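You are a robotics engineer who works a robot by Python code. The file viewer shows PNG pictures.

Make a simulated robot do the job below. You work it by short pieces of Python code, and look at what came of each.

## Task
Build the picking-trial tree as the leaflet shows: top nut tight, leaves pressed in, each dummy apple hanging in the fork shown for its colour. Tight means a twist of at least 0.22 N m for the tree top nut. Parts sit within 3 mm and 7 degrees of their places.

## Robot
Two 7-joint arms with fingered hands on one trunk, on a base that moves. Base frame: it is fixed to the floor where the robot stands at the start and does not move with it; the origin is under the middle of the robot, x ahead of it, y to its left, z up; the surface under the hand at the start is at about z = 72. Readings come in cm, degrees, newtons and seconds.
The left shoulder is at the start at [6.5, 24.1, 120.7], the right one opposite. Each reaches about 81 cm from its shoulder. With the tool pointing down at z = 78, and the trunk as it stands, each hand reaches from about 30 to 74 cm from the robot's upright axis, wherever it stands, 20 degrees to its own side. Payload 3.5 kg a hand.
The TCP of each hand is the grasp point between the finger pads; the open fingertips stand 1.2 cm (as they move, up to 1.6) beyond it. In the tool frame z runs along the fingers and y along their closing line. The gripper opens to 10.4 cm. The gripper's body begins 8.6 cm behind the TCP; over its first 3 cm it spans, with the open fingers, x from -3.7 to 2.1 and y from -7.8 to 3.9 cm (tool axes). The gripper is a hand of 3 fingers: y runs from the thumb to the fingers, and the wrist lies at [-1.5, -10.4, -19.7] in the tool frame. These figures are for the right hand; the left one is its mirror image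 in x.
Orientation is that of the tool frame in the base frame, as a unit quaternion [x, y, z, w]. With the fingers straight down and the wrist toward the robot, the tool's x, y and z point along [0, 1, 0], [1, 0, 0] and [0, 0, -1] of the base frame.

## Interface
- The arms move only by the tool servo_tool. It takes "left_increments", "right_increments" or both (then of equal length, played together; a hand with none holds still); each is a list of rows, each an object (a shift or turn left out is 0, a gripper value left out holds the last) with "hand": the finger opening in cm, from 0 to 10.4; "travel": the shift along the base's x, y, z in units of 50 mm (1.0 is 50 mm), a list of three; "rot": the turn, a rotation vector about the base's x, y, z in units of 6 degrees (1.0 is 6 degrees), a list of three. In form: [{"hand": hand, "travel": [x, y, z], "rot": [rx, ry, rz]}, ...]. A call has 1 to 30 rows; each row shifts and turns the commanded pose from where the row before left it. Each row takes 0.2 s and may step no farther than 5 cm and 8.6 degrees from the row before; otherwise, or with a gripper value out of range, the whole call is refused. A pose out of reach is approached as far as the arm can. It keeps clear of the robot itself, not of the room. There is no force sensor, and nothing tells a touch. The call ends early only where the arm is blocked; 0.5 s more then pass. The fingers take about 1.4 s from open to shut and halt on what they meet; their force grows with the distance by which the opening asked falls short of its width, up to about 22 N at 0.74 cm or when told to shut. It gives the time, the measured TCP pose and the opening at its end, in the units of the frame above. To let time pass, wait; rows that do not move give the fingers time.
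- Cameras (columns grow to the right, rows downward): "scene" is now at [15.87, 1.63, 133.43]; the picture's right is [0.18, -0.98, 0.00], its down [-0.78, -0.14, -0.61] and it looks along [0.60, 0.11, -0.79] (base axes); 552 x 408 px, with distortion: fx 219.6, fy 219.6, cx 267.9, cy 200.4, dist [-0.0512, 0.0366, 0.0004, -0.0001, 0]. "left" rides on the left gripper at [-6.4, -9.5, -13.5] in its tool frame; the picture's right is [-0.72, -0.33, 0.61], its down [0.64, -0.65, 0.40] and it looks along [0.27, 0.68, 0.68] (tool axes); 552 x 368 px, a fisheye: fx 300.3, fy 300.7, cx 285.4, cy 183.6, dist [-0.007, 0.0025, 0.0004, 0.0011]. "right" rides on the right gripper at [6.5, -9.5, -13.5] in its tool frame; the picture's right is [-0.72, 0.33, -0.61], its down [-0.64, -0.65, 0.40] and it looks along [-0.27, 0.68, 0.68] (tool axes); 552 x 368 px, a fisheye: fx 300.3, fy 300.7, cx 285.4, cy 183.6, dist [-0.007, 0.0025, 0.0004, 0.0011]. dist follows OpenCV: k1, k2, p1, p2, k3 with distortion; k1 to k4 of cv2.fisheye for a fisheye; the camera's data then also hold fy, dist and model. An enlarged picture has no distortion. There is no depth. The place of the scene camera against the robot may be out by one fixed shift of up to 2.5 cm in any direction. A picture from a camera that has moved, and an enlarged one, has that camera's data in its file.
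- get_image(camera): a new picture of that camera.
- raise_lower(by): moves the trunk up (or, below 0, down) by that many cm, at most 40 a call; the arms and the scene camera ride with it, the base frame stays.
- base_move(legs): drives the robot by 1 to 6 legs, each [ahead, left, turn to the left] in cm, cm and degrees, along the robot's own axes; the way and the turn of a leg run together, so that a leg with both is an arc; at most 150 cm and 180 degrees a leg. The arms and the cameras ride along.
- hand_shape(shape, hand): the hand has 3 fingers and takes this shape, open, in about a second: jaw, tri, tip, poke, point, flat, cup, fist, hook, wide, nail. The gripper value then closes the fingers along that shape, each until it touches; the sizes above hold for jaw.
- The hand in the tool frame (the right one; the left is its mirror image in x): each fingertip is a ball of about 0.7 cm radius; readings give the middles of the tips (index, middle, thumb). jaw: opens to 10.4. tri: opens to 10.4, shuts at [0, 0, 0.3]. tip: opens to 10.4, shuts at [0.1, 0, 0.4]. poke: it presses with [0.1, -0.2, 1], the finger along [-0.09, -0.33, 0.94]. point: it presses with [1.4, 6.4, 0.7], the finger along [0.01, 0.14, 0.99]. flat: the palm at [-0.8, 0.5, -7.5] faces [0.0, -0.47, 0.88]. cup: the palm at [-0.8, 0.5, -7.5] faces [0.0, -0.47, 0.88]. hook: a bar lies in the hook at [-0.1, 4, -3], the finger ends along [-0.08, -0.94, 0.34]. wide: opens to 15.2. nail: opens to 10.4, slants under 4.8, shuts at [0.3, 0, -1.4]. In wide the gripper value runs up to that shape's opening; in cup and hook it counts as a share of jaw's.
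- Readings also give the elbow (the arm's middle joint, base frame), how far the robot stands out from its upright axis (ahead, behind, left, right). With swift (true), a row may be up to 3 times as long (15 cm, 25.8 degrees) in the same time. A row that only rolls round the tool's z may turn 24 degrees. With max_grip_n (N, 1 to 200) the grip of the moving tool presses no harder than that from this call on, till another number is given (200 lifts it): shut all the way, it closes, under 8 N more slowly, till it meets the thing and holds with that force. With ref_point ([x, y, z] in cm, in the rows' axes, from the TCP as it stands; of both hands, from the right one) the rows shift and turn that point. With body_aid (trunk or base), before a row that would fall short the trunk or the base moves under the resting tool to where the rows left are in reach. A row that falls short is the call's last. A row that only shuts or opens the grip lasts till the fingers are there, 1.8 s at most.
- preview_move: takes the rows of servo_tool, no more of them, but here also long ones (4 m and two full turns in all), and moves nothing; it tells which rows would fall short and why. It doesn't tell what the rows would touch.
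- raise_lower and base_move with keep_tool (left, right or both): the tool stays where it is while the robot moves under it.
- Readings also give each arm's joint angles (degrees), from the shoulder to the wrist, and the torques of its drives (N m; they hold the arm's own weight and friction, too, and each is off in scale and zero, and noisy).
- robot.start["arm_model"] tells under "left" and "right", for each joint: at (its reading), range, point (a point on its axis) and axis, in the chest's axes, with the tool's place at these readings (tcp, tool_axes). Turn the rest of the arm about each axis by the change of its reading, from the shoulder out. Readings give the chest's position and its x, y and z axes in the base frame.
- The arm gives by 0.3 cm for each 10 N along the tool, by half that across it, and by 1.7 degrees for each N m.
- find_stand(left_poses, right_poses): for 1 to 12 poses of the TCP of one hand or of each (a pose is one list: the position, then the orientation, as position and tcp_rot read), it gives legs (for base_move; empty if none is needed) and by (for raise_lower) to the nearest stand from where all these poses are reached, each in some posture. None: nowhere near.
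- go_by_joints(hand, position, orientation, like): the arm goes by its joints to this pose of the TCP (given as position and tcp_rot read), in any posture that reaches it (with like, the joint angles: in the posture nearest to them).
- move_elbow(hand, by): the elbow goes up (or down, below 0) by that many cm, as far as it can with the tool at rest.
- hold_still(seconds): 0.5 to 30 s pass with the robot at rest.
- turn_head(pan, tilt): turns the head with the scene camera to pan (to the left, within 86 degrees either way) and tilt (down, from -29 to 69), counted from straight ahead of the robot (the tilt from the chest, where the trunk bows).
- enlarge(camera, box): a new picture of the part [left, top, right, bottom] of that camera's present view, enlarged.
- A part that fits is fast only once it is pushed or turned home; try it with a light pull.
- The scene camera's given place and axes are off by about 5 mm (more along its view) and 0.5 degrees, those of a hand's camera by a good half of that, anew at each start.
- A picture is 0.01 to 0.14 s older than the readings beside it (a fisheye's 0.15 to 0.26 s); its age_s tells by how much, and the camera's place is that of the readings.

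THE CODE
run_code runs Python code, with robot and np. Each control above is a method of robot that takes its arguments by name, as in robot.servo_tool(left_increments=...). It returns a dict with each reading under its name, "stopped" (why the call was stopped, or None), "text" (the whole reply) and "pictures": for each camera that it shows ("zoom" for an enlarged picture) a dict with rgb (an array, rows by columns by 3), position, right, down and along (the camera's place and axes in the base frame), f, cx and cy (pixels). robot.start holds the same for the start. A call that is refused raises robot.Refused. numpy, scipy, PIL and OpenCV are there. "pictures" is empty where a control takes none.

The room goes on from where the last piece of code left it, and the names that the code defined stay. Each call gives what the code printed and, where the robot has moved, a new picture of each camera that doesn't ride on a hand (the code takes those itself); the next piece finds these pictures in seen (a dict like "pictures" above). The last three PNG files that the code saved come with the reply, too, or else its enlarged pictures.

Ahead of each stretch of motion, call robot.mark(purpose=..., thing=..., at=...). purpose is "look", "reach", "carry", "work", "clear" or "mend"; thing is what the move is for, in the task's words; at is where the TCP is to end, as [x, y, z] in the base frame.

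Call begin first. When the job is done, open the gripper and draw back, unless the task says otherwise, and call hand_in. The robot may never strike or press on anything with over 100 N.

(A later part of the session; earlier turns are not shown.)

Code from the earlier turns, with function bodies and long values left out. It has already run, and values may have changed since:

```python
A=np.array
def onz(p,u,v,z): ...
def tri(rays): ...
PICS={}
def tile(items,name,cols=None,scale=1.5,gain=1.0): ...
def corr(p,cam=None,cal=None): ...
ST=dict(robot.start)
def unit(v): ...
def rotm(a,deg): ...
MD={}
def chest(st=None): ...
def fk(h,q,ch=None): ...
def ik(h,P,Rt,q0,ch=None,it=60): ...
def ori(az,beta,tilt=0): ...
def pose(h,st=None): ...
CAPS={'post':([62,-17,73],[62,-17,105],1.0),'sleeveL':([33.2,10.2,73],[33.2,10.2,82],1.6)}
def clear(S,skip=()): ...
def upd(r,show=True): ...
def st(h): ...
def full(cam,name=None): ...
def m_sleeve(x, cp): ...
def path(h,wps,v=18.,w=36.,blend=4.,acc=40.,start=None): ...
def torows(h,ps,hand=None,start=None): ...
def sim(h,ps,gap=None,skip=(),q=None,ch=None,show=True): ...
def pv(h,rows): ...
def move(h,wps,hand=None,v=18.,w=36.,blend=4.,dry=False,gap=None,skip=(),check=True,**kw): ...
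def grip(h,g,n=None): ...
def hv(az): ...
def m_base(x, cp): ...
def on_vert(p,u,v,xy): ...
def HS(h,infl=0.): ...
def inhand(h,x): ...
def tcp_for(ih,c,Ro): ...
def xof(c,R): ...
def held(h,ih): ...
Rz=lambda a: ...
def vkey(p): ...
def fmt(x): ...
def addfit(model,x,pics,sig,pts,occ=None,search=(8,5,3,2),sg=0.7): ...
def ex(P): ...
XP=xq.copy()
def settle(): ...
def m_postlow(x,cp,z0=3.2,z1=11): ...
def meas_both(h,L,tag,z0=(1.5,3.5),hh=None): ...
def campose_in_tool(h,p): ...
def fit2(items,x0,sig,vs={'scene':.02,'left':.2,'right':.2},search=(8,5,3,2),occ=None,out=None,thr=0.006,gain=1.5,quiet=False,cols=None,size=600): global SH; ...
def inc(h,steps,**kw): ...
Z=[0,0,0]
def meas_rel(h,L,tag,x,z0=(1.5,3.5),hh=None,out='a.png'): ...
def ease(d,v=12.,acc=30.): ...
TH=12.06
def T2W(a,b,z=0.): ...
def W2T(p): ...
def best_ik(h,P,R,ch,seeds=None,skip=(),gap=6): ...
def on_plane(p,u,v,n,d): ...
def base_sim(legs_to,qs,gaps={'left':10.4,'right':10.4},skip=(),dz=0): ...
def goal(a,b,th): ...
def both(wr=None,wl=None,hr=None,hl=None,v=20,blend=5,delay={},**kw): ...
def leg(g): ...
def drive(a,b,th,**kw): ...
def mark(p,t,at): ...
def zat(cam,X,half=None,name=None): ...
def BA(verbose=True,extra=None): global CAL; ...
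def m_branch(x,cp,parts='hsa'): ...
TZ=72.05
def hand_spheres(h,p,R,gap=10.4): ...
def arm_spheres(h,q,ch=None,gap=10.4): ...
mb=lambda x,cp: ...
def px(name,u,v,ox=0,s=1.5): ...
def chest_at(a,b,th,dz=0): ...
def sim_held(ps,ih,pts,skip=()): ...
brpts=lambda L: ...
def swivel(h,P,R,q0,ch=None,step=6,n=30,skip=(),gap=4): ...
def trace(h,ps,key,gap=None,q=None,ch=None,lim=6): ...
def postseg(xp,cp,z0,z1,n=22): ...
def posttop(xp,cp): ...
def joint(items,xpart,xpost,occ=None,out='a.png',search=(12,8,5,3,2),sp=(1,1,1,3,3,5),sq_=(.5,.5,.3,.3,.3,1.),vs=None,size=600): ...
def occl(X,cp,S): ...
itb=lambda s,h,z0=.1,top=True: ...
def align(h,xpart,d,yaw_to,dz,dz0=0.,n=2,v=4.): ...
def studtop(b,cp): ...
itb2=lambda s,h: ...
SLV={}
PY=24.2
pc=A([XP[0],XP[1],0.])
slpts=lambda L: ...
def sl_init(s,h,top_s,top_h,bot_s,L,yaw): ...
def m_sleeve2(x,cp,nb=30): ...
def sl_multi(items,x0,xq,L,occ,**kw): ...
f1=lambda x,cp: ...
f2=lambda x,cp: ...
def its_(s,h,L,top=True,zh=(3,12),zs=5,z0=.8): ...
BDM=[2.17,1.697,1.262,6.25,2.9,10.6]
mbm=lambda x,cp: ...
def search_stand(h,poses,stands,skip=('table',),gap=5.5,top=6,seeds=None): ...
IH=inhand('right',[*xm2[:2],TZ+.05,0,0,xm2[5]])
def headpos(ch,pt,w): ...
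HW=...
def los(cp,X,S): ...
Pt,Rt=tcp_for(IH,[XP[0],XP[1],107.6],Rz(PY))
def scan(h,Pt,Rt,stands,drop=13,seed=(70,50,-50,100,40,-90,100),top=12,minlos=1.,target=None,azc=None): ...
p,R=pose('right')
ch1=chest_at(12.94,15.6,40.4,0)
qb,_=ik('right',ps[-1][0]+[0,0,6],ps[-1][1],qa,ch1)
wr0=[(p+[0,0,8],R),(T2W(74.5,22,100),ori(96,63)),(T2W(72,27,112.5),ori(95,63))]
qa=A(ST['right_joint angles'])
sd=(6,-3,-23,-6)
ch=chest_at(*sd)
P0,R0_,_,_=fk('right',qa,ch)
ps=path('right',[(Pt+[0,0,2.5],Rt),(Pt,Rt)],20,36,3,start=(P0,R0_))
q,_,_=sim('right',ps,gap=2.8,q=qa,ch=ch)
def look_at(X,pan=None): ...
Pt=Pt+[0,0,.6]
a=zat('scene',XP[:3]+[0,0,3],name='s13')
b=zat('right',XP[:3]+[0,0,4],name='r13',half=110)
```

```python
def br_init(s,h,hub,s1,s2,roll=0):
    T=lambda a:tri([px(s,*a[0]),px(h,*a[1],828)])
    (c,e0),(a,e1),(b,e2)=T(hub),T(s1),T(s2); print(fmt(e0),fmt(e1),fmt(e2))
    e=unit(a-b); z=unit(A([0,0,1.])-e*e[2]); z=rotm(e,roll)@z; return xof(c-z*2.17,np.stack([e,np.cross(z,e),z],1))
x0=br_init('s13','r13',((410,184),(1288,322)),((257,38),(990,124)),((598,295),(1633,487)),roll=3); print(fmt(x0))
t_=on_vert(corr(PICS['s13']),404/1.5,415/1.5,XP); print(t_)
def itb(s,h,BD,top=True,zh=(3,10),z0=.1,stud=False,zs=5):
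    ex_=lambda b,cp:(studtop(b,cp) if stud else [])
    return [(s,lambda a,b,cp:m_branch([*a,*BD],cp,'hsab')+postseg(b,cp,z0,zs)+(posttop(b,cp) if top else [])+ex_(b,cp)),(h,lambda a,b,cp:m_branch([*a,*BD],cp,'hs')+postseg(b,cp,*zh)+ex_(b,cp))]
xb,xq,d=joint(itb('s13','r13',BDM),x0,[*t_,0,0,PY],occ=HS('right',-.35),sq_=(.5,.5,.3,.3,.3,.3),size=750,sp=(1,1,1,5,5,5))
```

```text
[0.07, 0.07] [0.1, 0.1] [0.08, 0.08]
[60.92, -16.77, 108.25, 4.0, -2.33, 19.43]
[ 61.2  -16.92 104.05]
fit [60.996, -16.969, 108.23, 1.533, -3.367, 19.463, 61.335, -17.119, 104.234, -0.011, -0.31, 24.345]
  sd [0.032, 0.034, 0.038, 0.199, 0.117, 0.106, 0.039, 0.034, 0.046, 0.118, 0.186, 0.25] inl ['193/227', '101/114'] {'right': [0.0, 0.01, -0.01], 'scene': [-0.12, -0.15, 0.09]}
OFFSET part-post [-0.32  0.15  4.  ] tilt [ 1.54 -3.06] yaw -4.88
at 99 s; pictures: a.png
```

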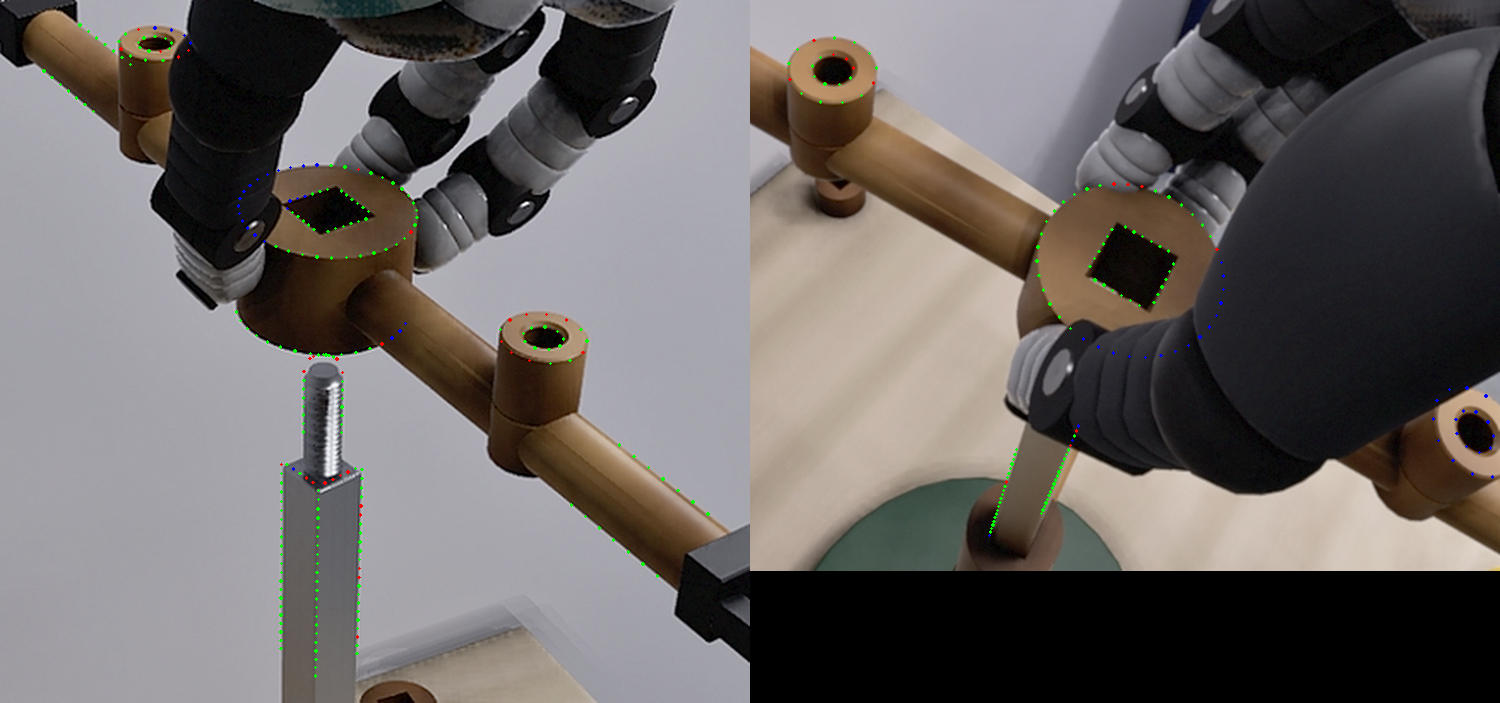

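```python
xq[2]-=.2
xb,xq,d=joint(itb('s13','r13',BDM,stud=False),xb,xq,occ=HS('right',-.35),sq_=(.5,.5,.3,.3,.3,.3),out=None,search=(3,3,2))
assert np.linalg.norm(d[:2])<.6 and 3.8<d[2]<4.6
x0=align('right',xb,d,PY,-(d[2]-.4),dz0=-1.0,n=3); settle()
zat('scene',XP[:3]+[0,0,1],name='s13');zat('right',XP[:3]+[0,0,1.5],name='r13',half=105)
xb,xq,d=joint(itb('s13','r13',BDM,False,z0=1.2,stud=True,zs=6),x0,xq,occ=HS('right',-.35),sq_=(.5,.5,.1,.3,.3,.3),size=750)
```

```text
fit [60.978, -16.947, 108.262, 1.613, -3.28, 19.425, 61.431, -17.339, 104.092, 0.178, -0.331, 24.215]
  sd [0.032, 0.033, 0.037, 0.202, 0.119, 0.105, 0.039, 0.036, 0.046, 0.247, 0.176, 0.272] inl ['126/152', '102/114'] {'right': [0.0, 0.01, -0.0], 'scene': [-0.02, -0.16, 0.05]}
OFFSET part-post [-0.43  0.41  4.17] tilt [ 1.44 -2.95] yaw -4.79
right at [ 61.68 -17.44 106.29] gap 2.55 tq [13.79, 2.77, 5.17, -2.03, -0.96, -0.38, 0.14]
fit [61.437, -17.321, 104.537, 0.708, 1.117, 22.663, 61.326, -17.125, 103.986, 0.049, -0.085, 23.942]
  sd [0.032, 0.033, 0.034, 0.202, 0.123, 0.108, 0.031, 0.032, 0.036, 0.113, 0.081, 0.253] inl ['177/208', '97/125'] {'right': [0.0, 0.01, 0.01], 'scene': [-0.11, -0.17, -0.02]}
OFFSET part-post [ 0.11 -0.2   0.55] tilt [0.66 1.2 ] yaw -1.28
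at 101 s; pictures: scene, a.png
```

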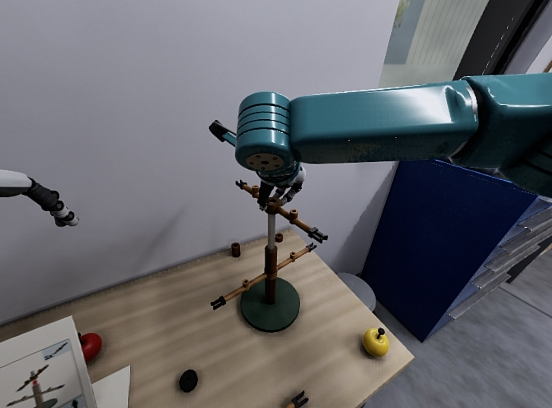

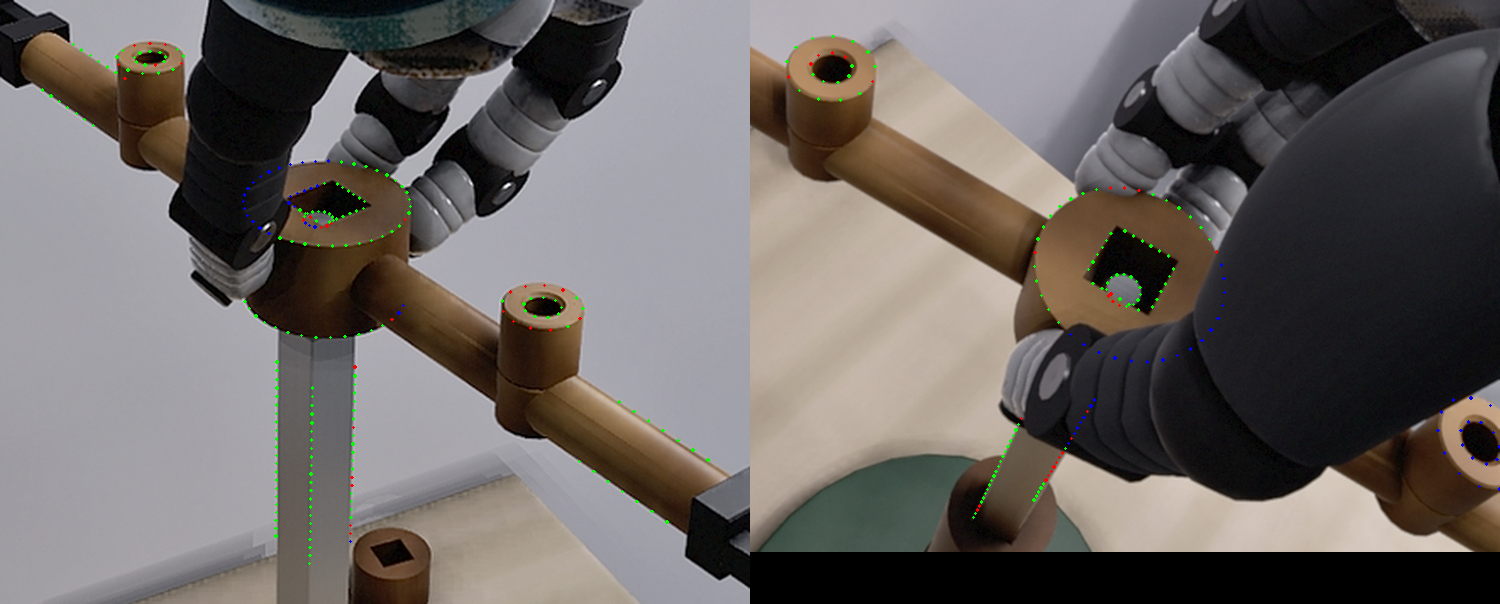

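```python
x0=align('right',xb,d,PY,-.2,dz0=-.2); settle()
zat('scene',XP[:3]+[0,0,1],name='s13');zat('right',XP[:3]+[0,0,1.5],name='r13',half=105)
xb,xq,d=joint(itb('s13','r13',BDM,False,z0=1.2,stud=True,zs=6),x0,xq,occ=HS('right',-.35),sq_=(.5,.5,.1,.3,.3,.3),size=750)
```

```text
right at [ 61.53 -17.42 106.04] gap 2.54 tq [14.61, 0.7, 6.24, -1.9, -0.77, -0.1, 0.2]
fit [61.419, -17.242, 104.353, 0.956, -0.074, 25.128, 61.391, -17.127, 104.074, -0.027, -0.399, 24.087]
  sd [0.033, 0.034, 0.037, 0.233, 0.155, 0.135, 0.031, 0.034, 0.039, 0.117, 0.085, 0.253] inl ['170/195', '97/125'] {'right': [-0.0, 0.01, -0.01], 'scene': [-0.01, -0.18, 0.05]}
OFFSET part-post [ 0.03 -0.11  0.28] tilt [0.98 0.32] yaw 1.04
at 103 s; pictures: scene, a.png
```

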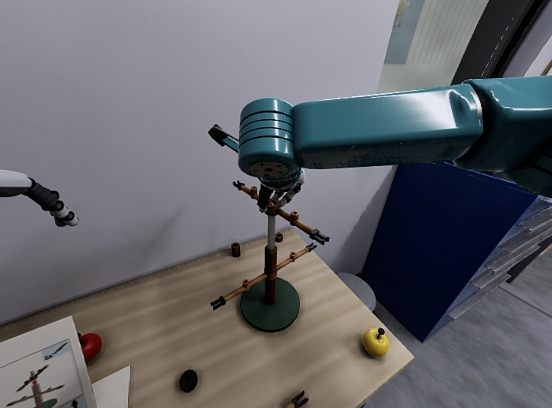

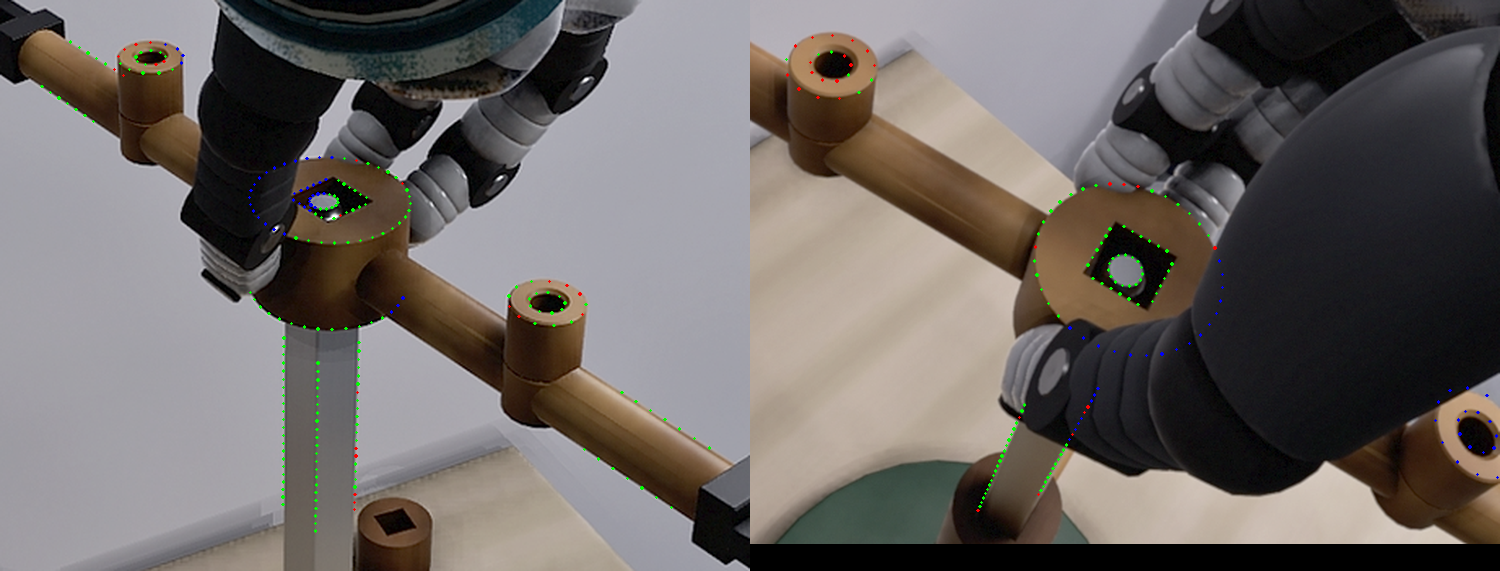

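```python
inc('right',[([-d[0],-d[1],0],[-.5,0,-.8],1),([0,0,-1.1],Z,4)]); settle()
zat('scene',XP[:3]+[0,0,1],name='s13');zat('right',XP[:3]+[0,0,1],name='r13',half=105)
xb,xq,d=joint(itb('s13','r13',BDM,False,z0=2,stud=True,zs=6),[xq[0],xq[1],xb[2]-1.05,0,0,PY],xq,occ=HS('right',-.35),sq_=(.5,.5,.1,.3,.3,.3),size=650)
```

```text
right at [ 61.52 -17.18 104.98] gap 2.55 tq [13.79, 1.92, 5.83, -1.48, -0.93, 0.0, 0.1]
fit [61.328, -17.197, 103.356, -0.189, -0.22, 24.74, 61.331, -17.184, 104.166, 0.059, -0.266, 24.098]
  sd [0.032, 0.033, 0.035, 0.211, 0.153, 0.122, 0.032, 0.035, 0.041, 0.138, 0.088, 0.249] inl ['151/168', '99/119'] {'right': [0.01, 0.01, -0.02], 'scene': [-0.16, -0.21, 0.21]}
OFFSET part-post [-0.01 -0.01 -0.81] tilt [-0.25  0.05] yaw 0.64
at 104 s; pictures: scene, a.png
```

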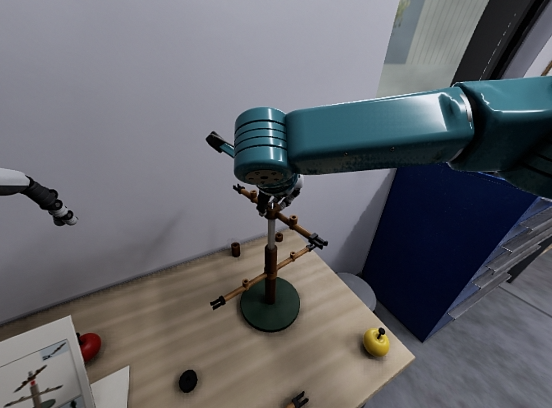

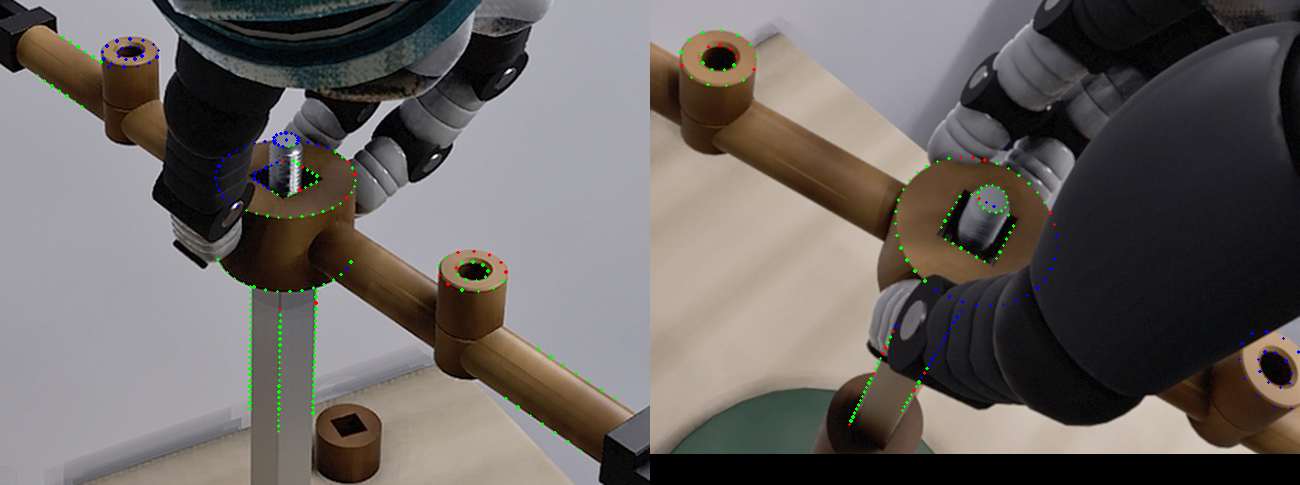

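```python
p,R=pose('right'); v_=R.T@(A([xq[0],xq[1],p[2]+7.5])-p); print('beta',np.degrees(np.arcsin(-R[2,2])), 'post axis in tool',v_)
assert v_[0]>2.6
inc('right',ease([0,0,-9.65],9),max_grip_n=5); settle()
a=zat('scene',[XP[0],XP[1],92],name='s7',half=55);b=zat('right',[XP[0],XP[1],94],name='r7',half=110)
tile([a,b],'a.png',gain=1.4)
```

```text
beta 66.26444922375714 post axis in tool [ 2.86  0.11 -6.93]
right at [ 61.54 -17.2   95.44] gap 2.78 tq [13.26, 0.54, 4.68, -1.19, -0.36, -0.29, -0.07]
at 107 s; pictures: scene, a.png
```

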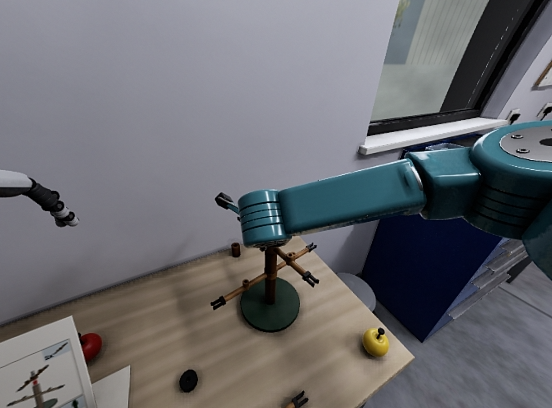

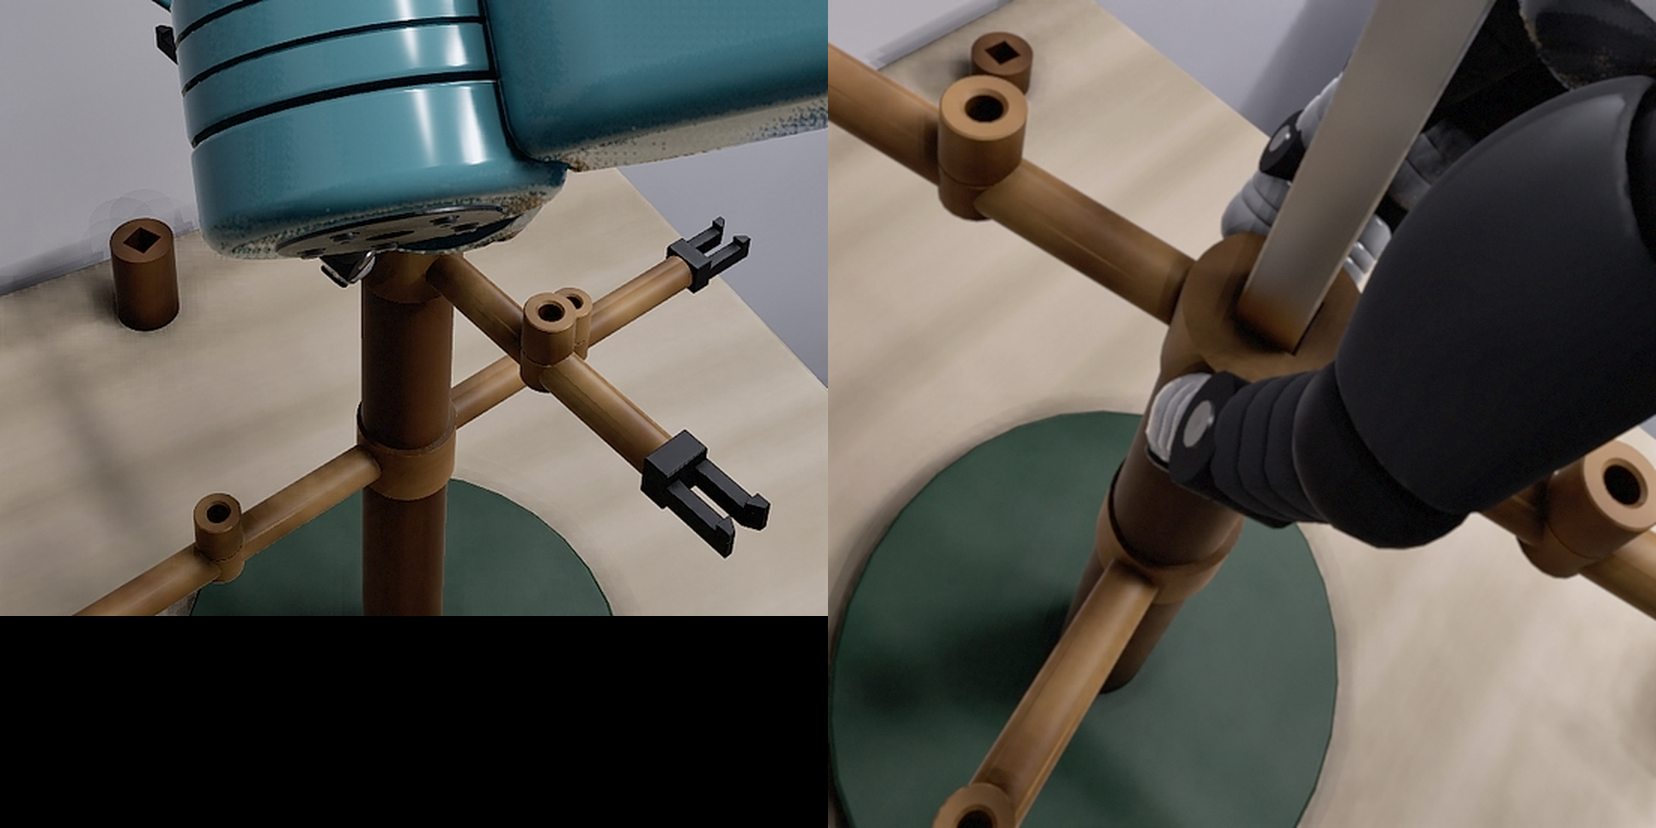

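```python
CAPS['brM']=(pc+hv(PY)*12.5+[0,0,95],pc-hv(PY)*12.5+[0,0,95],1.4)
CAPS['plate']=(pc+[0,0,66],pc+[0,0,66.1],1.)
del CAPS['plate']
yy=onz(corr(full('scene')),376,342,74.7); print('yellow',yy,W2T(yy))
CAPS['aY2']=([yy[0],yy[1],74.6],[yy[0],yy[1],77.2],2.8)
GS=A([SLV['S'][0],SLV['S'][1],TZ+3.2]); GT=A([SLV['T'][0],SLV['T'][1],TZ+1.9])
for az in(110,125,140):
    print('S az',az); o=search_stand('right',[(GS,ori(az,58)),(A([XP[0],XP[1],111]),ori(az-18.6,60))],[(13,b,th,-6) for b in(-16,-24) for th in(10,20,30,40)],skip=('table','slS','post','slT'),top=3,seeds=([60,35,-60,70,80,-70,20],))
```

```text
yellow [ 43.26 -38.18  74.7 ] [ 34.33 -46.38  74.7 ]
S az 110
0.2 (13, -24, 10, -6) [([55.0, 31.0, -55.0, 69.0, 57.0, -36.0, 39.0], [48.0, -56.0, 96.0], {'wall': 1.3, 'brL': 1.8, 'brM': 2.2}), ([91.0, 43.0, -44.0, 143.0, 69.0, -111.0, 114.0], [52.0, -61.0, 113.0], {})]
S az 125
-0.1 (13, -16, 10, -6) [([47.0, 16.0, -3.0, 55.0, 55.0, -67.0, -17.0], [46.0, -43.0, 93.0], {'wall': -0.1, 'brL': -0.1, 'slM': 6.6, 'brM': 3.2}), ([131.0, 80.0, -89.0, 141.0, 91.0, -68.0, 82.0], [37.0, -66.0, 119.0], {})]
-0.1 (13, -24, 10, -6) [([51.0, -7.0, 26.0, 55.0, 22.0, -72.0, -26.0], [46.0, -40.0, 93.0], {'wall': -0.1, 'brL': 0.2, 'slM': 4.7, 'brM': 1.2}), ([87.0, 50.0, -41.0, 140.0, 75.0, -95.0, 96.0], [49.0, -65.0, 112.0], {})]
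S az 140
-1.3 (13, -16, 10, -6) [([66.0, 23.0, -44.0, 26.0, 99.0, -63.0, -40.0], [52.0, -44.0, 100.0], {'wall': -1.3, 'brL': 4.7, 'brM': 6.3}), ([117.0, 81.0, -77.0, 134.0, 102.0, -64.0, 58.0], [37.0, -66.0, 117.0], {})]
-1.4 (13, -16, 20, -6) [([46.0, 18.0, 23.0, 52.0, 47.0, -85.0, -37.0], [50.0, -39.0, 93.0], {'wall': -1.4, 'brL': 0.2, 'slM': 3.4, 'brM': -0.2}), ([126.0, 98.0, -80.0, 139.0, 106.0, -70.0, 57.0], [38.0, -65.0, 114.0], {})]
-1.4 (13, -16, 30, -6) [([30.0, 30.0, 24.0, 64.0, 63.0, -83.0, -30.0], [50.0, -41.0, 91.0], {'wall': -1.4, 'brL': -1.0, 'slM': 5.1, 'brM': 0.2}), ([157.0, 114.0, -94.0, 142.0, 107.0, -91.0, 58.0], [42.0, -60.0, 106.0], {})]
at 107 s; pictures: none, as the robot has not moved
```

```python
BDT=[2.17,1.697,1.262,4.9,2.9,8.1]
c_=corr(PICS['s5_top']); h_=onz(c_,471/1.5,323/1.5,74.25); a_=onz(c_,570/1.5,180/1.5,74.97); b_=onz(c_,368/1.5,459/1.5,74.97); print(h_,np.linalg.norm(a_-b_)/2)
BDT[3]=np.linalg.norm(a_-b_)/2
mbt=lambda x,cp:m_branch([*x[:6],*BDT],cp,'hsb')
xtop=fit2([('s5_top',mbt)],[*h_[:2],72.08,0,0,np.degrees(np.arctan2(*(b_-a_)[1::-1]))],[1,1,.01,0,0,3],vs={'scene':.01},search=(5,3,2))
GE=A([xtop[0],xtop[1],TZ+1.9])
for az in(-10,5,20):
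    print('S az',az); o=search_stand('right',[(GS,ori(az,56))],[(13,b,th,dz) for b in(8,16,22) for th in(0,8) for dz in(-6,-11)],skip=('table','slS'),top=3,seeds=([60,35,-60,70,10,-70,140],))
for b in(65,80):
    print('E',b); o=search_stand('right',[(GE,ori(xtop[5],b))],[(13,b,th,dz) for b in(12,20) for th in(0,8) for dz in(-6,-11)],skip=('table',),top=3,seeds=([10,50,-40,120,30,-50,60],))
```

```text
[36.01 -7.48 74.25] 4.998198527415814
fit [36.019, -7.455, 72.08, 0.0, 0.0, 103.264]
  sd [0.012, 0.012, 0.01, 0.09] inl ['101/119'] {'scene': [0.0, 0.0, -0.0]}
S az -10
2.1 (13, 8, 0, -6) [([55.0, -13.0, 27.0, 45.0, -75.0, -70.0, 126.0], [44.0, -11.0, 96.0], {'wall': 2.1, 'brL': 2.2})]
2.1 (13, 16, 0, -6) [([65.0, -14.0, 63.0, 44.0, -101.0, -51.0, 119.0], [46.0, -4.0, 99.0], {'leaflet': 5.2, 'wall': 2.1, 'brL': 6.0})]
2.1 (13, 16, 0, -11) [([57.0, -13.0, 36.0, 63.0, -72.0, -67.0, 106.0], [45.0, -3.0, 90.0], {'leaflet': 3.8, 'wall': 2.1, 'brL': 2.8})]
S az 5
4.7 (13, 22, 0, -6) [([76.0, 40.0, -96.0, 54.0, 32.0, -62.0, 153.0], [44.0, -20.0, 104.0], {'wall': 4.7, 'post': 5.6, 'brL': 5.1, 'slM': 6.3, 'brM': 4.9})]
4.5 (13, 22, 8, -6) [([65.0, 55.0, -81.0, 66.0, 25.0, -66.0, 153.0], [44.0, -22.0, 104.0], {'wall': 4.7, 'post': 4.6, 'brL': 4.9, 'slM': 5.4, 'brM': 4.5})]
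3.7 (13, 22, 0, -11) [([89.0, 48.0, -105.0, 70.0, 36.0, -68.0, 156.0], [44.0, -23.0, 103.0], {'wall': 4.7, 'post': 3.7, 'brL': 4.8, 'slM': 4.7, 'brM': 3.8})]
S az 20
2.8 (13, 22, 0, -6) [([63.0, 47.0, -73.0, 61.0, 20.0, -53.0, 135.0], [40.0, -22.0, 102.0], {'post': 3.3, 'brL': 2.8, 'slM': 3.2, 'brM': 2.9})]
2.4 (13, 22, 8, -6) [([48.0, 59.0, -58.0, 71.0, 17.0, -55.0, 137.0], [40.0, -24.0, 102.0], {'post': 2.8, 'brL': 2.7, 'slM': 2.8, 'brM': 2.4})]
2.2 (13, 22, 0, -11) [([104.0, 50.0, -132.0, 75.0, 38.0, -49.0, 159.0], [44.0, -24.0, 108.0], {'post': 2.2, 'brL': 4.7, 'slM': 3.6, 'brM': 2.2})]
E 65
4.8 (13, 20, 8, -6) [([-44.0, -1.0, 53.0, 125.0, 81.0, -69.0, -36.0], [2.0, -8.0, 95.0], {})]
4.3 (13, 20, 0, -6) [([-46.0, 14.0, 40.0, 127.0, 78.0, -59.0, -27.0], [-2.0, -13.0, 97.0], {})]
2.9 (13, 20, 8, -11) [([-31.0, -9.0, 70.0, 132.0, 81.0, -91.0, -34.0], [6.0, -3.0, 87.0], {})]
E 80
2.2 (13, 20, 8, -6) [([-52.0, -3.0, 45.0, 135.0, 66.0, -55.0, -33.0], [-1.0, -7.0, 99.0], {})]
1.7 (13, 20, 0, -6) [([65.0, 104.0, -134.0, 137.0, -46.0, -32.0, 123.0], [16.0, -34.0, 116.0], {})]
0.2 (13, 20, 8, -11) [([74.0, 134.0, -140.0, 143.0, -57.0, -15.0, 123.0], [11.0, -28.0, 117.0], {})]
at 107 s; pictures: none, as the robot has not moved
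```

```python
def cur_stand():
    x=ST['robot x, y, heading']; t=W2T([x[0],x[1],0]); return A([t[0],t[1],x[2]-TH,ST['chest position'][2]-120.97])
def keep_sim(h,q,P_,R_,s0,s1,gap=5.5,n=15):
    best={}; mg=99; em=0; m=MD[h]
    for t in np.linspace(0,1,n):
        ch=chest_at(*(A(s0)*(1-t)+A(s1)*t)); q,e=ik(h,P_,R_,q,ch); em=max(em,e); mg=min(mg,(q-m['rng'][:,0]).min(),(m['rng'][:,1]-q).min())
        for k,v in clear(arm_spheres(h,q,ch,gap)).items(): best[k]=min(best.get(k,99),v)
    print('keep err',round(em,2),'margin',round(mg),q.round(0),{k:v for k,v in best.items() if v<6}); return q
p,R=pose('right'); azs=5; RS=ori(azs,56); GS=A([SLV['S'][0],SLV['S'][1],TZ+3.3])-hv(azs)*.1
wr0=[(p-hv(PY)*1.8+[0,0,5],R),(p-hv(PY)*2+[0,0,15.5],R),(T2W(67,-20,111),ori(15,58))]
ps=path('right',wr0,20,36,4); qa,_,_=sim('right',ps,gap=5.5); print(pv('right',torows('right',ps)))
for sd in((13,22,0,-6),(13,20,-4,-6),(13,22,4,-6)):
    print(sd); q=keep_sim('right',qa,*wr0[-1],cur_stand(),sd); ch=chest_at(*sd)
    wr1=[(GS+T2W(-3,4,17),RS),(GS-RS[:,2]*5.5,RS),(GS,RS)]
    q,_,_=sim('right',path('right',wr1,20,36,5,start=wr0[-1]),gap=5.5,q=q,ch=ch,skip=('slS','table'))
    for azp in(76.4,166.4):
        Pp=A([XP[0],XP[1],111.]); wr2=[(GS+T2W(-1,1,8),RS),(T2W(73,-19,103),ori(20,56)),(T2W(64,-23,113),ori(azp*.6,56)),(Pp,ori(azp,56))]
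        q2,_,_=sim('right',path('right',wr2,20,36,5,start=(GS,RS)),gap=2.5,q=q,ch=ch,skip=('slS','table'))
        cp=headpos(ch,(-55,30),HW); print('    los',los(cp,Pp-[0,0,4],arm_spheres('right',q2,ch,2.5)[28:]))
```

```text
sim err 0.19 margin 0 q [117. -22. -90.  43.  58. -97. 133.] {'post': 1.0, 'slM': 2.4, 'brM': 1.0}
every row is in reach
(13, 22, 0, -6)
keep err 0.54 margin 0 [ 122.   66.  -92.  114.   57. -107.  134.] {}
sim err 0.01 margin 9 q [  81.   40. -106.   55.   37.  -60.  156.] {'wall': 4.7, 'post': 4.3, 'brL': 5.7, 'brM': -2.0}
sim err 0.02 margin 16 q [129. 104. -89. 102.  99. -72.  37.] {'wall': 4.9, 'post': 2.8, 'brM': -1.3}
    los 5.2
sim err 3.12 margin 0 q [ 138.   57. -146.   36.  164. -114.  -69.] {'wall': 4.9, 'post': 2.2, 'brM': -1.2}
    los 5.1
(13, 20, -4, -6)
keep err 0.54 margin 0 [ 121.   57.  -92.  111.   58. -107.  137.] {}
sim err 0.01 margin 9 q [  80.   31. -105.   50.   37.  -61.  154.] {'wall': 4.7, 'post': 4.0, 'brL': 5.3, 'brM': -2.0}
sim err 0.02 margin 17 q [125.  98. -89. 105.  99. -68.  42.] {'wall': 4.9, 'post': 2.8, 'brL': 5.8, 'brM': -1.3}
    los 5.0
sim err 2.29 margin 0 q [ 133.   50. -141.   36.  164. -114.  -68.] {'wall': 4.9, 'post': 2.5, 'brL': 5.8, 'brM': -1.2}
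    los 5.7
(13, 22, 4, -6)
keep err 0.54 margin 0 [ 123.   73.  -92.  117.   56. -109.  133.] {}
sim err 0.01 margin 7 q [  81.   47. -109.   61.   37.  -61.  160.] {'wall': 4.7, 'post': 3.9, 'brM': -2.0}
sim err 0.02 margin 12 q [133. 109. -87. 103.  98. -77.  36.] {'wall': 4.9, 'post': 2.8, 'brM': -1.3}
    los 5.2
sim err 4.26 margin 0 q [ 140.   63. -146.   37.  164. -114.  -67.] {'wall': 4.9, 'post': 1.5, 'brM': -1.2}
    los 4.4
at 107 s; pictures: scene
```

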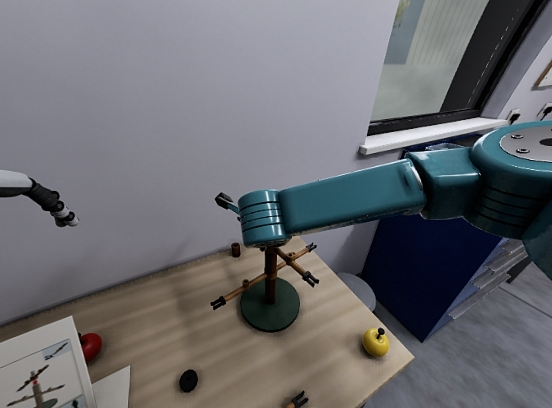

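```python
wr0=[(p-hv(PY)*1.8+[0,0,5],R),(p-hv(PY)*2+[0,0,15.5],R),(T2W(62,-24,111),ori(22,58))]
ps=path('right',wr0,20,36,4); qa,_,_=sim('right',ps,gap=5.5); print(pv('right',torows('right',ps)))
sd=(13,21,-1,-6); q=keep_sim('right',qa,*wr0[-1],cur_stand(),sd); ch=chest_at(*sd)
wr1=[(T2W(72,-15,100),RS),(T2W(75,-19,88),RS),(GS-RS[:,2]*5.5,RS),(GS,RS)]
ps=path('right',wr1,20,36,5,start=wr0[-1]); trace('right',ps,'brM',5.5,q,ch,4); q,_,_=sim('right',ps,gap=5.5,q=q,ch=ch,skip=('slS','table'))
Pp=A([XP[0],XP[1],111.]); wr2=[(GS+T2W(-1,2,7),RS),(T2W(75,-19,90),RS),(T2W(71,-17,104),ori(20,56)),(T2W(62,-24,113),ori(55,56)),(Pp,ori(76.4,56))]
ps=path('right',wr2,20,36,5,start=(GS,RS)); q2,_,_=sim('right',ps,gap=2.5,q=q,ch=ch,skip=('slS','table')); trace('right',ps,'brM',2.5,q,ch,4)
base_sim(goal(*sd[:3]),{'left':A(ST['left_joint angles'])})
```

```text
sim err 0.01 margin 20 q [125.  -3. -98.  77.  69. -94. 143.] {'post': 1.0, 'slM': 2.4, 'brM': 1.0}
every row is in reach
keep err 0.01 margin 16 [ 139.   78. -107.  123.   60.  -99.  126.] {'post': 5.4}
7 [75.9 -1.7 92.4] 3.5 sphere 20 [72.5 -5.8 95.3  1.3]
8 [77. -3. 89.] 2.8 sphere 21 [72.7 -6.8 93.2  1.3]
9 [77.9 -5.  86. ] 1.3 sphere 32 [71.8 -6.5 93.9  2.9]
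10 [78.8 -7.5 83.3] 0.6 sphere 32 [72.6 -9.  91.1  2.9]
11 [79.7 -9.9 80.6] 2.4 sphere 32 [ 73.6 -11.4  88.4   2.9]
12 [ 81.3 -10.6  77.8] 3.3 sphere 40 [70.9 -4.4 89.6  4.7]
sim err 0.01 margin 6 q [  87.   35. -120.   54.   45.  -58.  161.] {'wall': 4.7, 'post': 4.5, 'brM': 0.6}
sim err 0.02 margin 8 q [ 147.  103. -104.  104.   96.  -75.   40.] {'wall': 4.9, 'post': 2.8, 'brM': 0.2}
1 [82.3 -9.8 78.2] 3.7 sphere 40 [72.  -3.5 90.1  4.7]
2 [81.5 -8.7 81.6] 2.2 sphere 32 [ 75.4 -10.2  89.4   2.9]
3 [80.2 -6.9 84.7] 0.2 sphere 32 [74.1 -8.5 92.5  2.9]
4 [78.7 -4.9 87.5] 1.3 sphere 32 [72.5 -6.4 95.4  2.9]
5 [77.3 -3.4 90.7] 2.3 sphere 21 [73.1 -7.  94.8  1.3]
6 [76.  -2.6 94.2] 3.0 sphere 20 [72.9 -6.7 97.1  1.3]
left {'leaflet': 6.6} tcp end (table) [ 54.85  50.15 110.08] elbow [ 37.58  70.77 110.33]
at 107 s; pictures: scene
```

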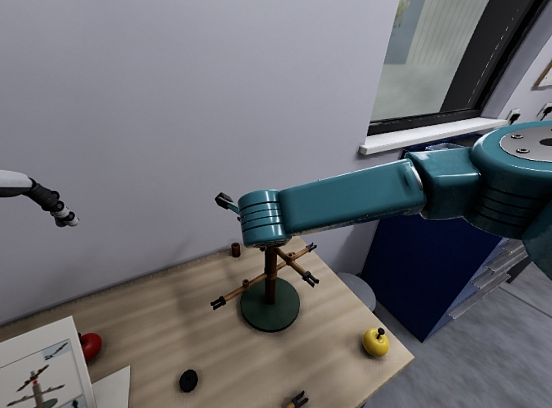

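```python
wr1=[(T2W(72,-14,100),RS),(T2W(75,-17,82),RS),(GS-hv(azs)*3.3+[0,0,3.3],RS)]
ps=path('right',wr1+[(GS,RS)],20,36,5,start=wr0[-1]); q=keep_sim('right',qa,*wr0[-1],cur_stand(),sd); trace('right',ps,'brM',5.5,q,ch,3.5);trace('right',ps,'slS',5.5,q,ch,1.5); q,_,_=sim('right',ps,gap=5.5,q=q,ch=ch,skip=('slS','table'))
wr2=[(GS+T2W(-.3,1,2.5),RS),(T2W(77,-17,81),RS),(T2W(72,-15,103),ori(15,56)),(T2W(62,-23,113),ori(55,56)),(Pp,ori(76.4,56))]
ps=path('right',wr2,20,36,5,start=(GS,RS)); q2,_,_=sim('right',ps,gap=2.5,q=q,ch=ch,skip=('slS','table')); trace('right',ps,'brM',2.5,q,ch,3.5)
```

```text
keep err 0.01 margin 16 [ 139.   78. -107.  123.   60.  -99.  126.] {'post': 5.4}
14 [ 82.4 -10.5  75.9] 0.9 sphere 24 [82.2 -7.1 75.7  0.9]
15 [ 82.9 -10.5  75.4] 0.9 sphere 24 [82.7 -7.  75.2  0.9]
sim err 0.01 margin 0 q [  87.   35. -120.   54.   44.  -58.  161.] {'wall': 4.7, 'post': 4.6, 'brM': 3.6}
sim err 0.02 margin 3 q [ 146.  103. -104.  104.   96.  -75.   40.] {'wall': 4.9, 'post': 2.8, 'brM': 4.4}
at 107 s; pictures: none, as the robot has not moved
```

```python
mark('clear','middle branch',wr0[-1][0])
grip('right',5.5)
move('right',wr0,v=20,blend=4,gap=5.5)
mark('reach','short trunk sleeve',GS)
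drive(*sd[:3],keep_tool='right'); st('right'); st('left')
move('right',wr1+[(GS,RS)],v=20,blend=5,gap=5.5,dry=True,skip=('slS','table'))
```

```text
gap 5.32 [[0.55, 3.42, 0.33], [-1.12, 3.4, 0.41], [-0.04, -3.58, 0.3]] p [ 61.52 -17.23  95.39]
sim err 0.01 margin 20 q [125.  -3. -98.  77.  69. -94. 143.] {'post': 1.0, 'slM': 2.4, 'brM': 1.0}
right at [ 65.82 -10.58 110.96] err [ 0.17 -0.06 -0.04] [ 0.04  0.09 -0.04] gap 5.5 q [124.  -3. -97.  77.  68. -94. 143.] t 110.3
base [8.62, 24.53, 10.8] goal [8.33, 23.25, 11.06] table [13.55 22.19] -1.3 chest [14.96, 25.7, 115.18] t 116.2
right p [ 65.81  -9.29 111.08] z [ 0.49  0.2  -0.84] y [ 0.38 -0.93 -0.  ] gap 5.5 q [ 133.   80. -100.  124.   59.  -99.  124.] elbow [ 34. -25. 119.] t 116.2
left p [ 43.38  61.49 110.14] z [ 0.  0. -1.] y [0.98 0.19 0.  ] gap 10.38 q [  73.   61.  -19.  134.   78. -115.   53.] elbow [ 22.  78. 110.] t 116.2
sim err 0.01 margin 3 q [  85.   38. -116.   55.   41.  -57.  160.] {'wall': 4.7, 'post': 4.9, 'brM': 3.6}
PREVIEW 16 every row is in reach
at 116 s; pictures: scene
```

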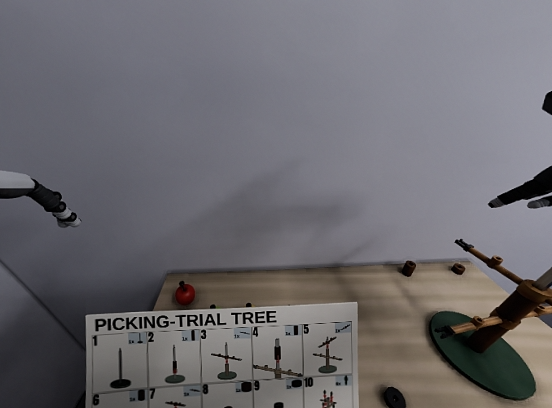

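```python
look_at([66,-14,95]); settle()
zat('scene',XP[:3]-[0,0,2],name='s14');zat('scene',GS,name='s14b')
x=fit2([('s14',lambda x,cp:postseg(x,cp,.1,7)+posttop(x,cp))],XP[:6],[.3,.3,.3,0,0,.01],vs={'scene':.001},out='a.png',search=(14,8,5,3,2),size=400)
xS=fit2([('s14b',m_sleeve)],[*SLV['S'][:2],TZ,*SLV['S'][3:]],[.5,.5,.05,0,0,3,0,0,0],vs={'scene':.001},out='b.png',search=(14,8,5,3,2),size=400)
```

```text
head [-47.0, 29.0]
fit [61.349, -17.278, 103.923, 0.0, 0.0, 24.2]
  sd [0.133, 0.141, 0.096, 0.01] inl ['85/99'] {'scene': [-0.0, 0.0, 0.0]}
fit [82.977, -10.442, 72.033, 0.0, 0.0, 42.796, 4.487, 1.49, 1.265]
  sd [0.049, 0.027, 0.047, 1.748] inl ['101/106'] {'scene': [0.0, -0.0, 0.0]}
at 118 s; pictures: scene, a.png, b.png
```

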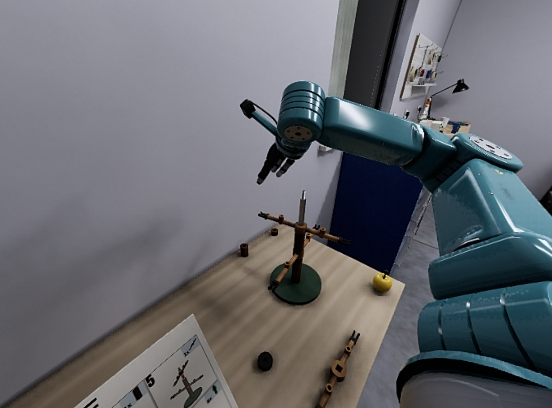

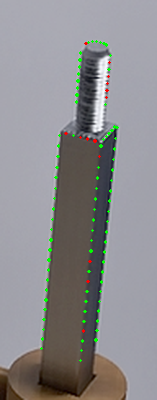

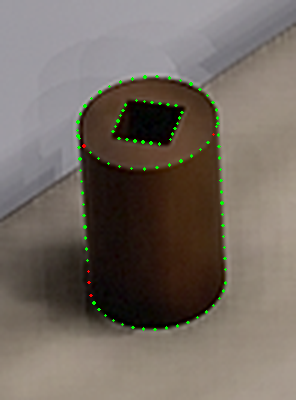

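```python
move('right',wr1,v=18,blend=5,gap=5.5,skip=('slS','table')); settle()
zat('right',GS,name='r15',half=75)
xS2=fit2([('r15',m_sleeve)],xS,[1,1,.1,0,0,3,0,0,0],occ=HS('right'),out='a.png',vs={'right':.01},search=(14,8,5,3,2),size=500); print('moved',xS2[:3]-xS[:3])
```

```text
sim err 0.01 margin 3 q [  91.   47. -117.   74.   38.  -66.  164.] {'post': 4.5, 'brM': 3.2}
right at [ 79.59 -10.97  78.58] err [-0.04 -0.21 -0.07] [ 0.35 -0.1   0.14] gap 5.5 q [  86.   49. -108.   74.   34.  -68.  160.] t 121.9
fit [82.939, -10.599, 72.113, 0.0, 0.0, 43.096, 4.487, 1.49, 1.265]
  sd [0.013, 0.015, 0.025, 0.604] inl ['89/99'] {'right': [-0.0, -0.0, -0.0]}
moved [-0.04 -0.16  0.08]
at 122 s; pictures: scene, a.png
```

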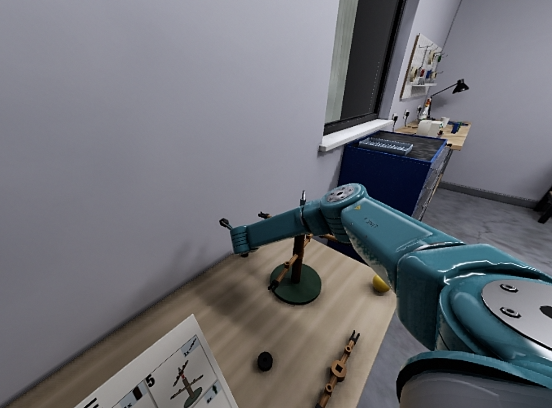

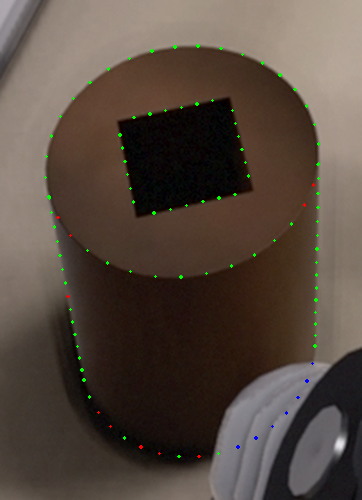

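```python
G=A([xS2[0],xS2[1]+.05,TZ+3.3])-hv(azs)*.25
move('right',[(G,RS)],v=9,gap=5.5,skip=('slS','table'))
grip('right',0,8); del CAPS['slS']
IH=inhand('right',[*xS2[:2],TZ,0,0,xS2[5]])
Pt,Rt=tcp_for(IH,[XP[0],XP[1],107.7],Rz(PY+90)); p,R=pose('right')
wr2=[(p+T2W(-.3,1,2.5),R),(T2W(77,-17,81),R),(T2W(72,-15,103),ori(15,56)),(T2W(62,-23,113),ori(55,56)),(Pt,Rt)]
sim_held(path('right',wr2,20,40,5),IH,slpts(4.5))
mark('carry','short trunk sleeve',[XP[0],XP[1],99])
move('right',wr2,v=20,w=40,blend=5,skip=('table',)); settle()
a=zat('scene',XP[:3]+[0,0,4],name='s16');b=zat('right',XP[:3]+[0,0,4],name='r16',half=85)
tile([a,b],'b.png',gain=1.4)
```

```text
sim err 0.01 margin 12 q [  81.   40. -108.   56.   37.  -60.  158.] {'wall': 4.9, 'post': 4.4, 'brL': 5.7, 'brM': 3.1}
right at [ 82.79 -10.47  75.31] err [ 0.1   0.1  -0.04] [-0.21  0.35  0.34] gap 5.5 q [  80.   39. -107.   55.   36.  -60.  156.] t 123.5
gap 2.35 [[0.56, 1.77, 0.37], [-1.2, 1.63, 0.43], [0.06, -2.21, 0.27]] p [ 82.79 -10.51  75.35]
held {'table': 0.4, 'wall': 4.7, 'post': 0.4}
sim err 0.02 margin 9 q [128. 103. -88. 102. 100. -72.  36.] {'wall': 4.9, 'post': 2.7, 'brM': 4.3}
right at [ 60.8  -17.18 111.16] err [-0.22  0.01  0.16] [ 0.2   0.07 -0.2 ] gap 2.35 q [128. 103. -88. 102. 100. -72.  36.] t 130.0
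at 131 s; pictures: scene, b.png
```

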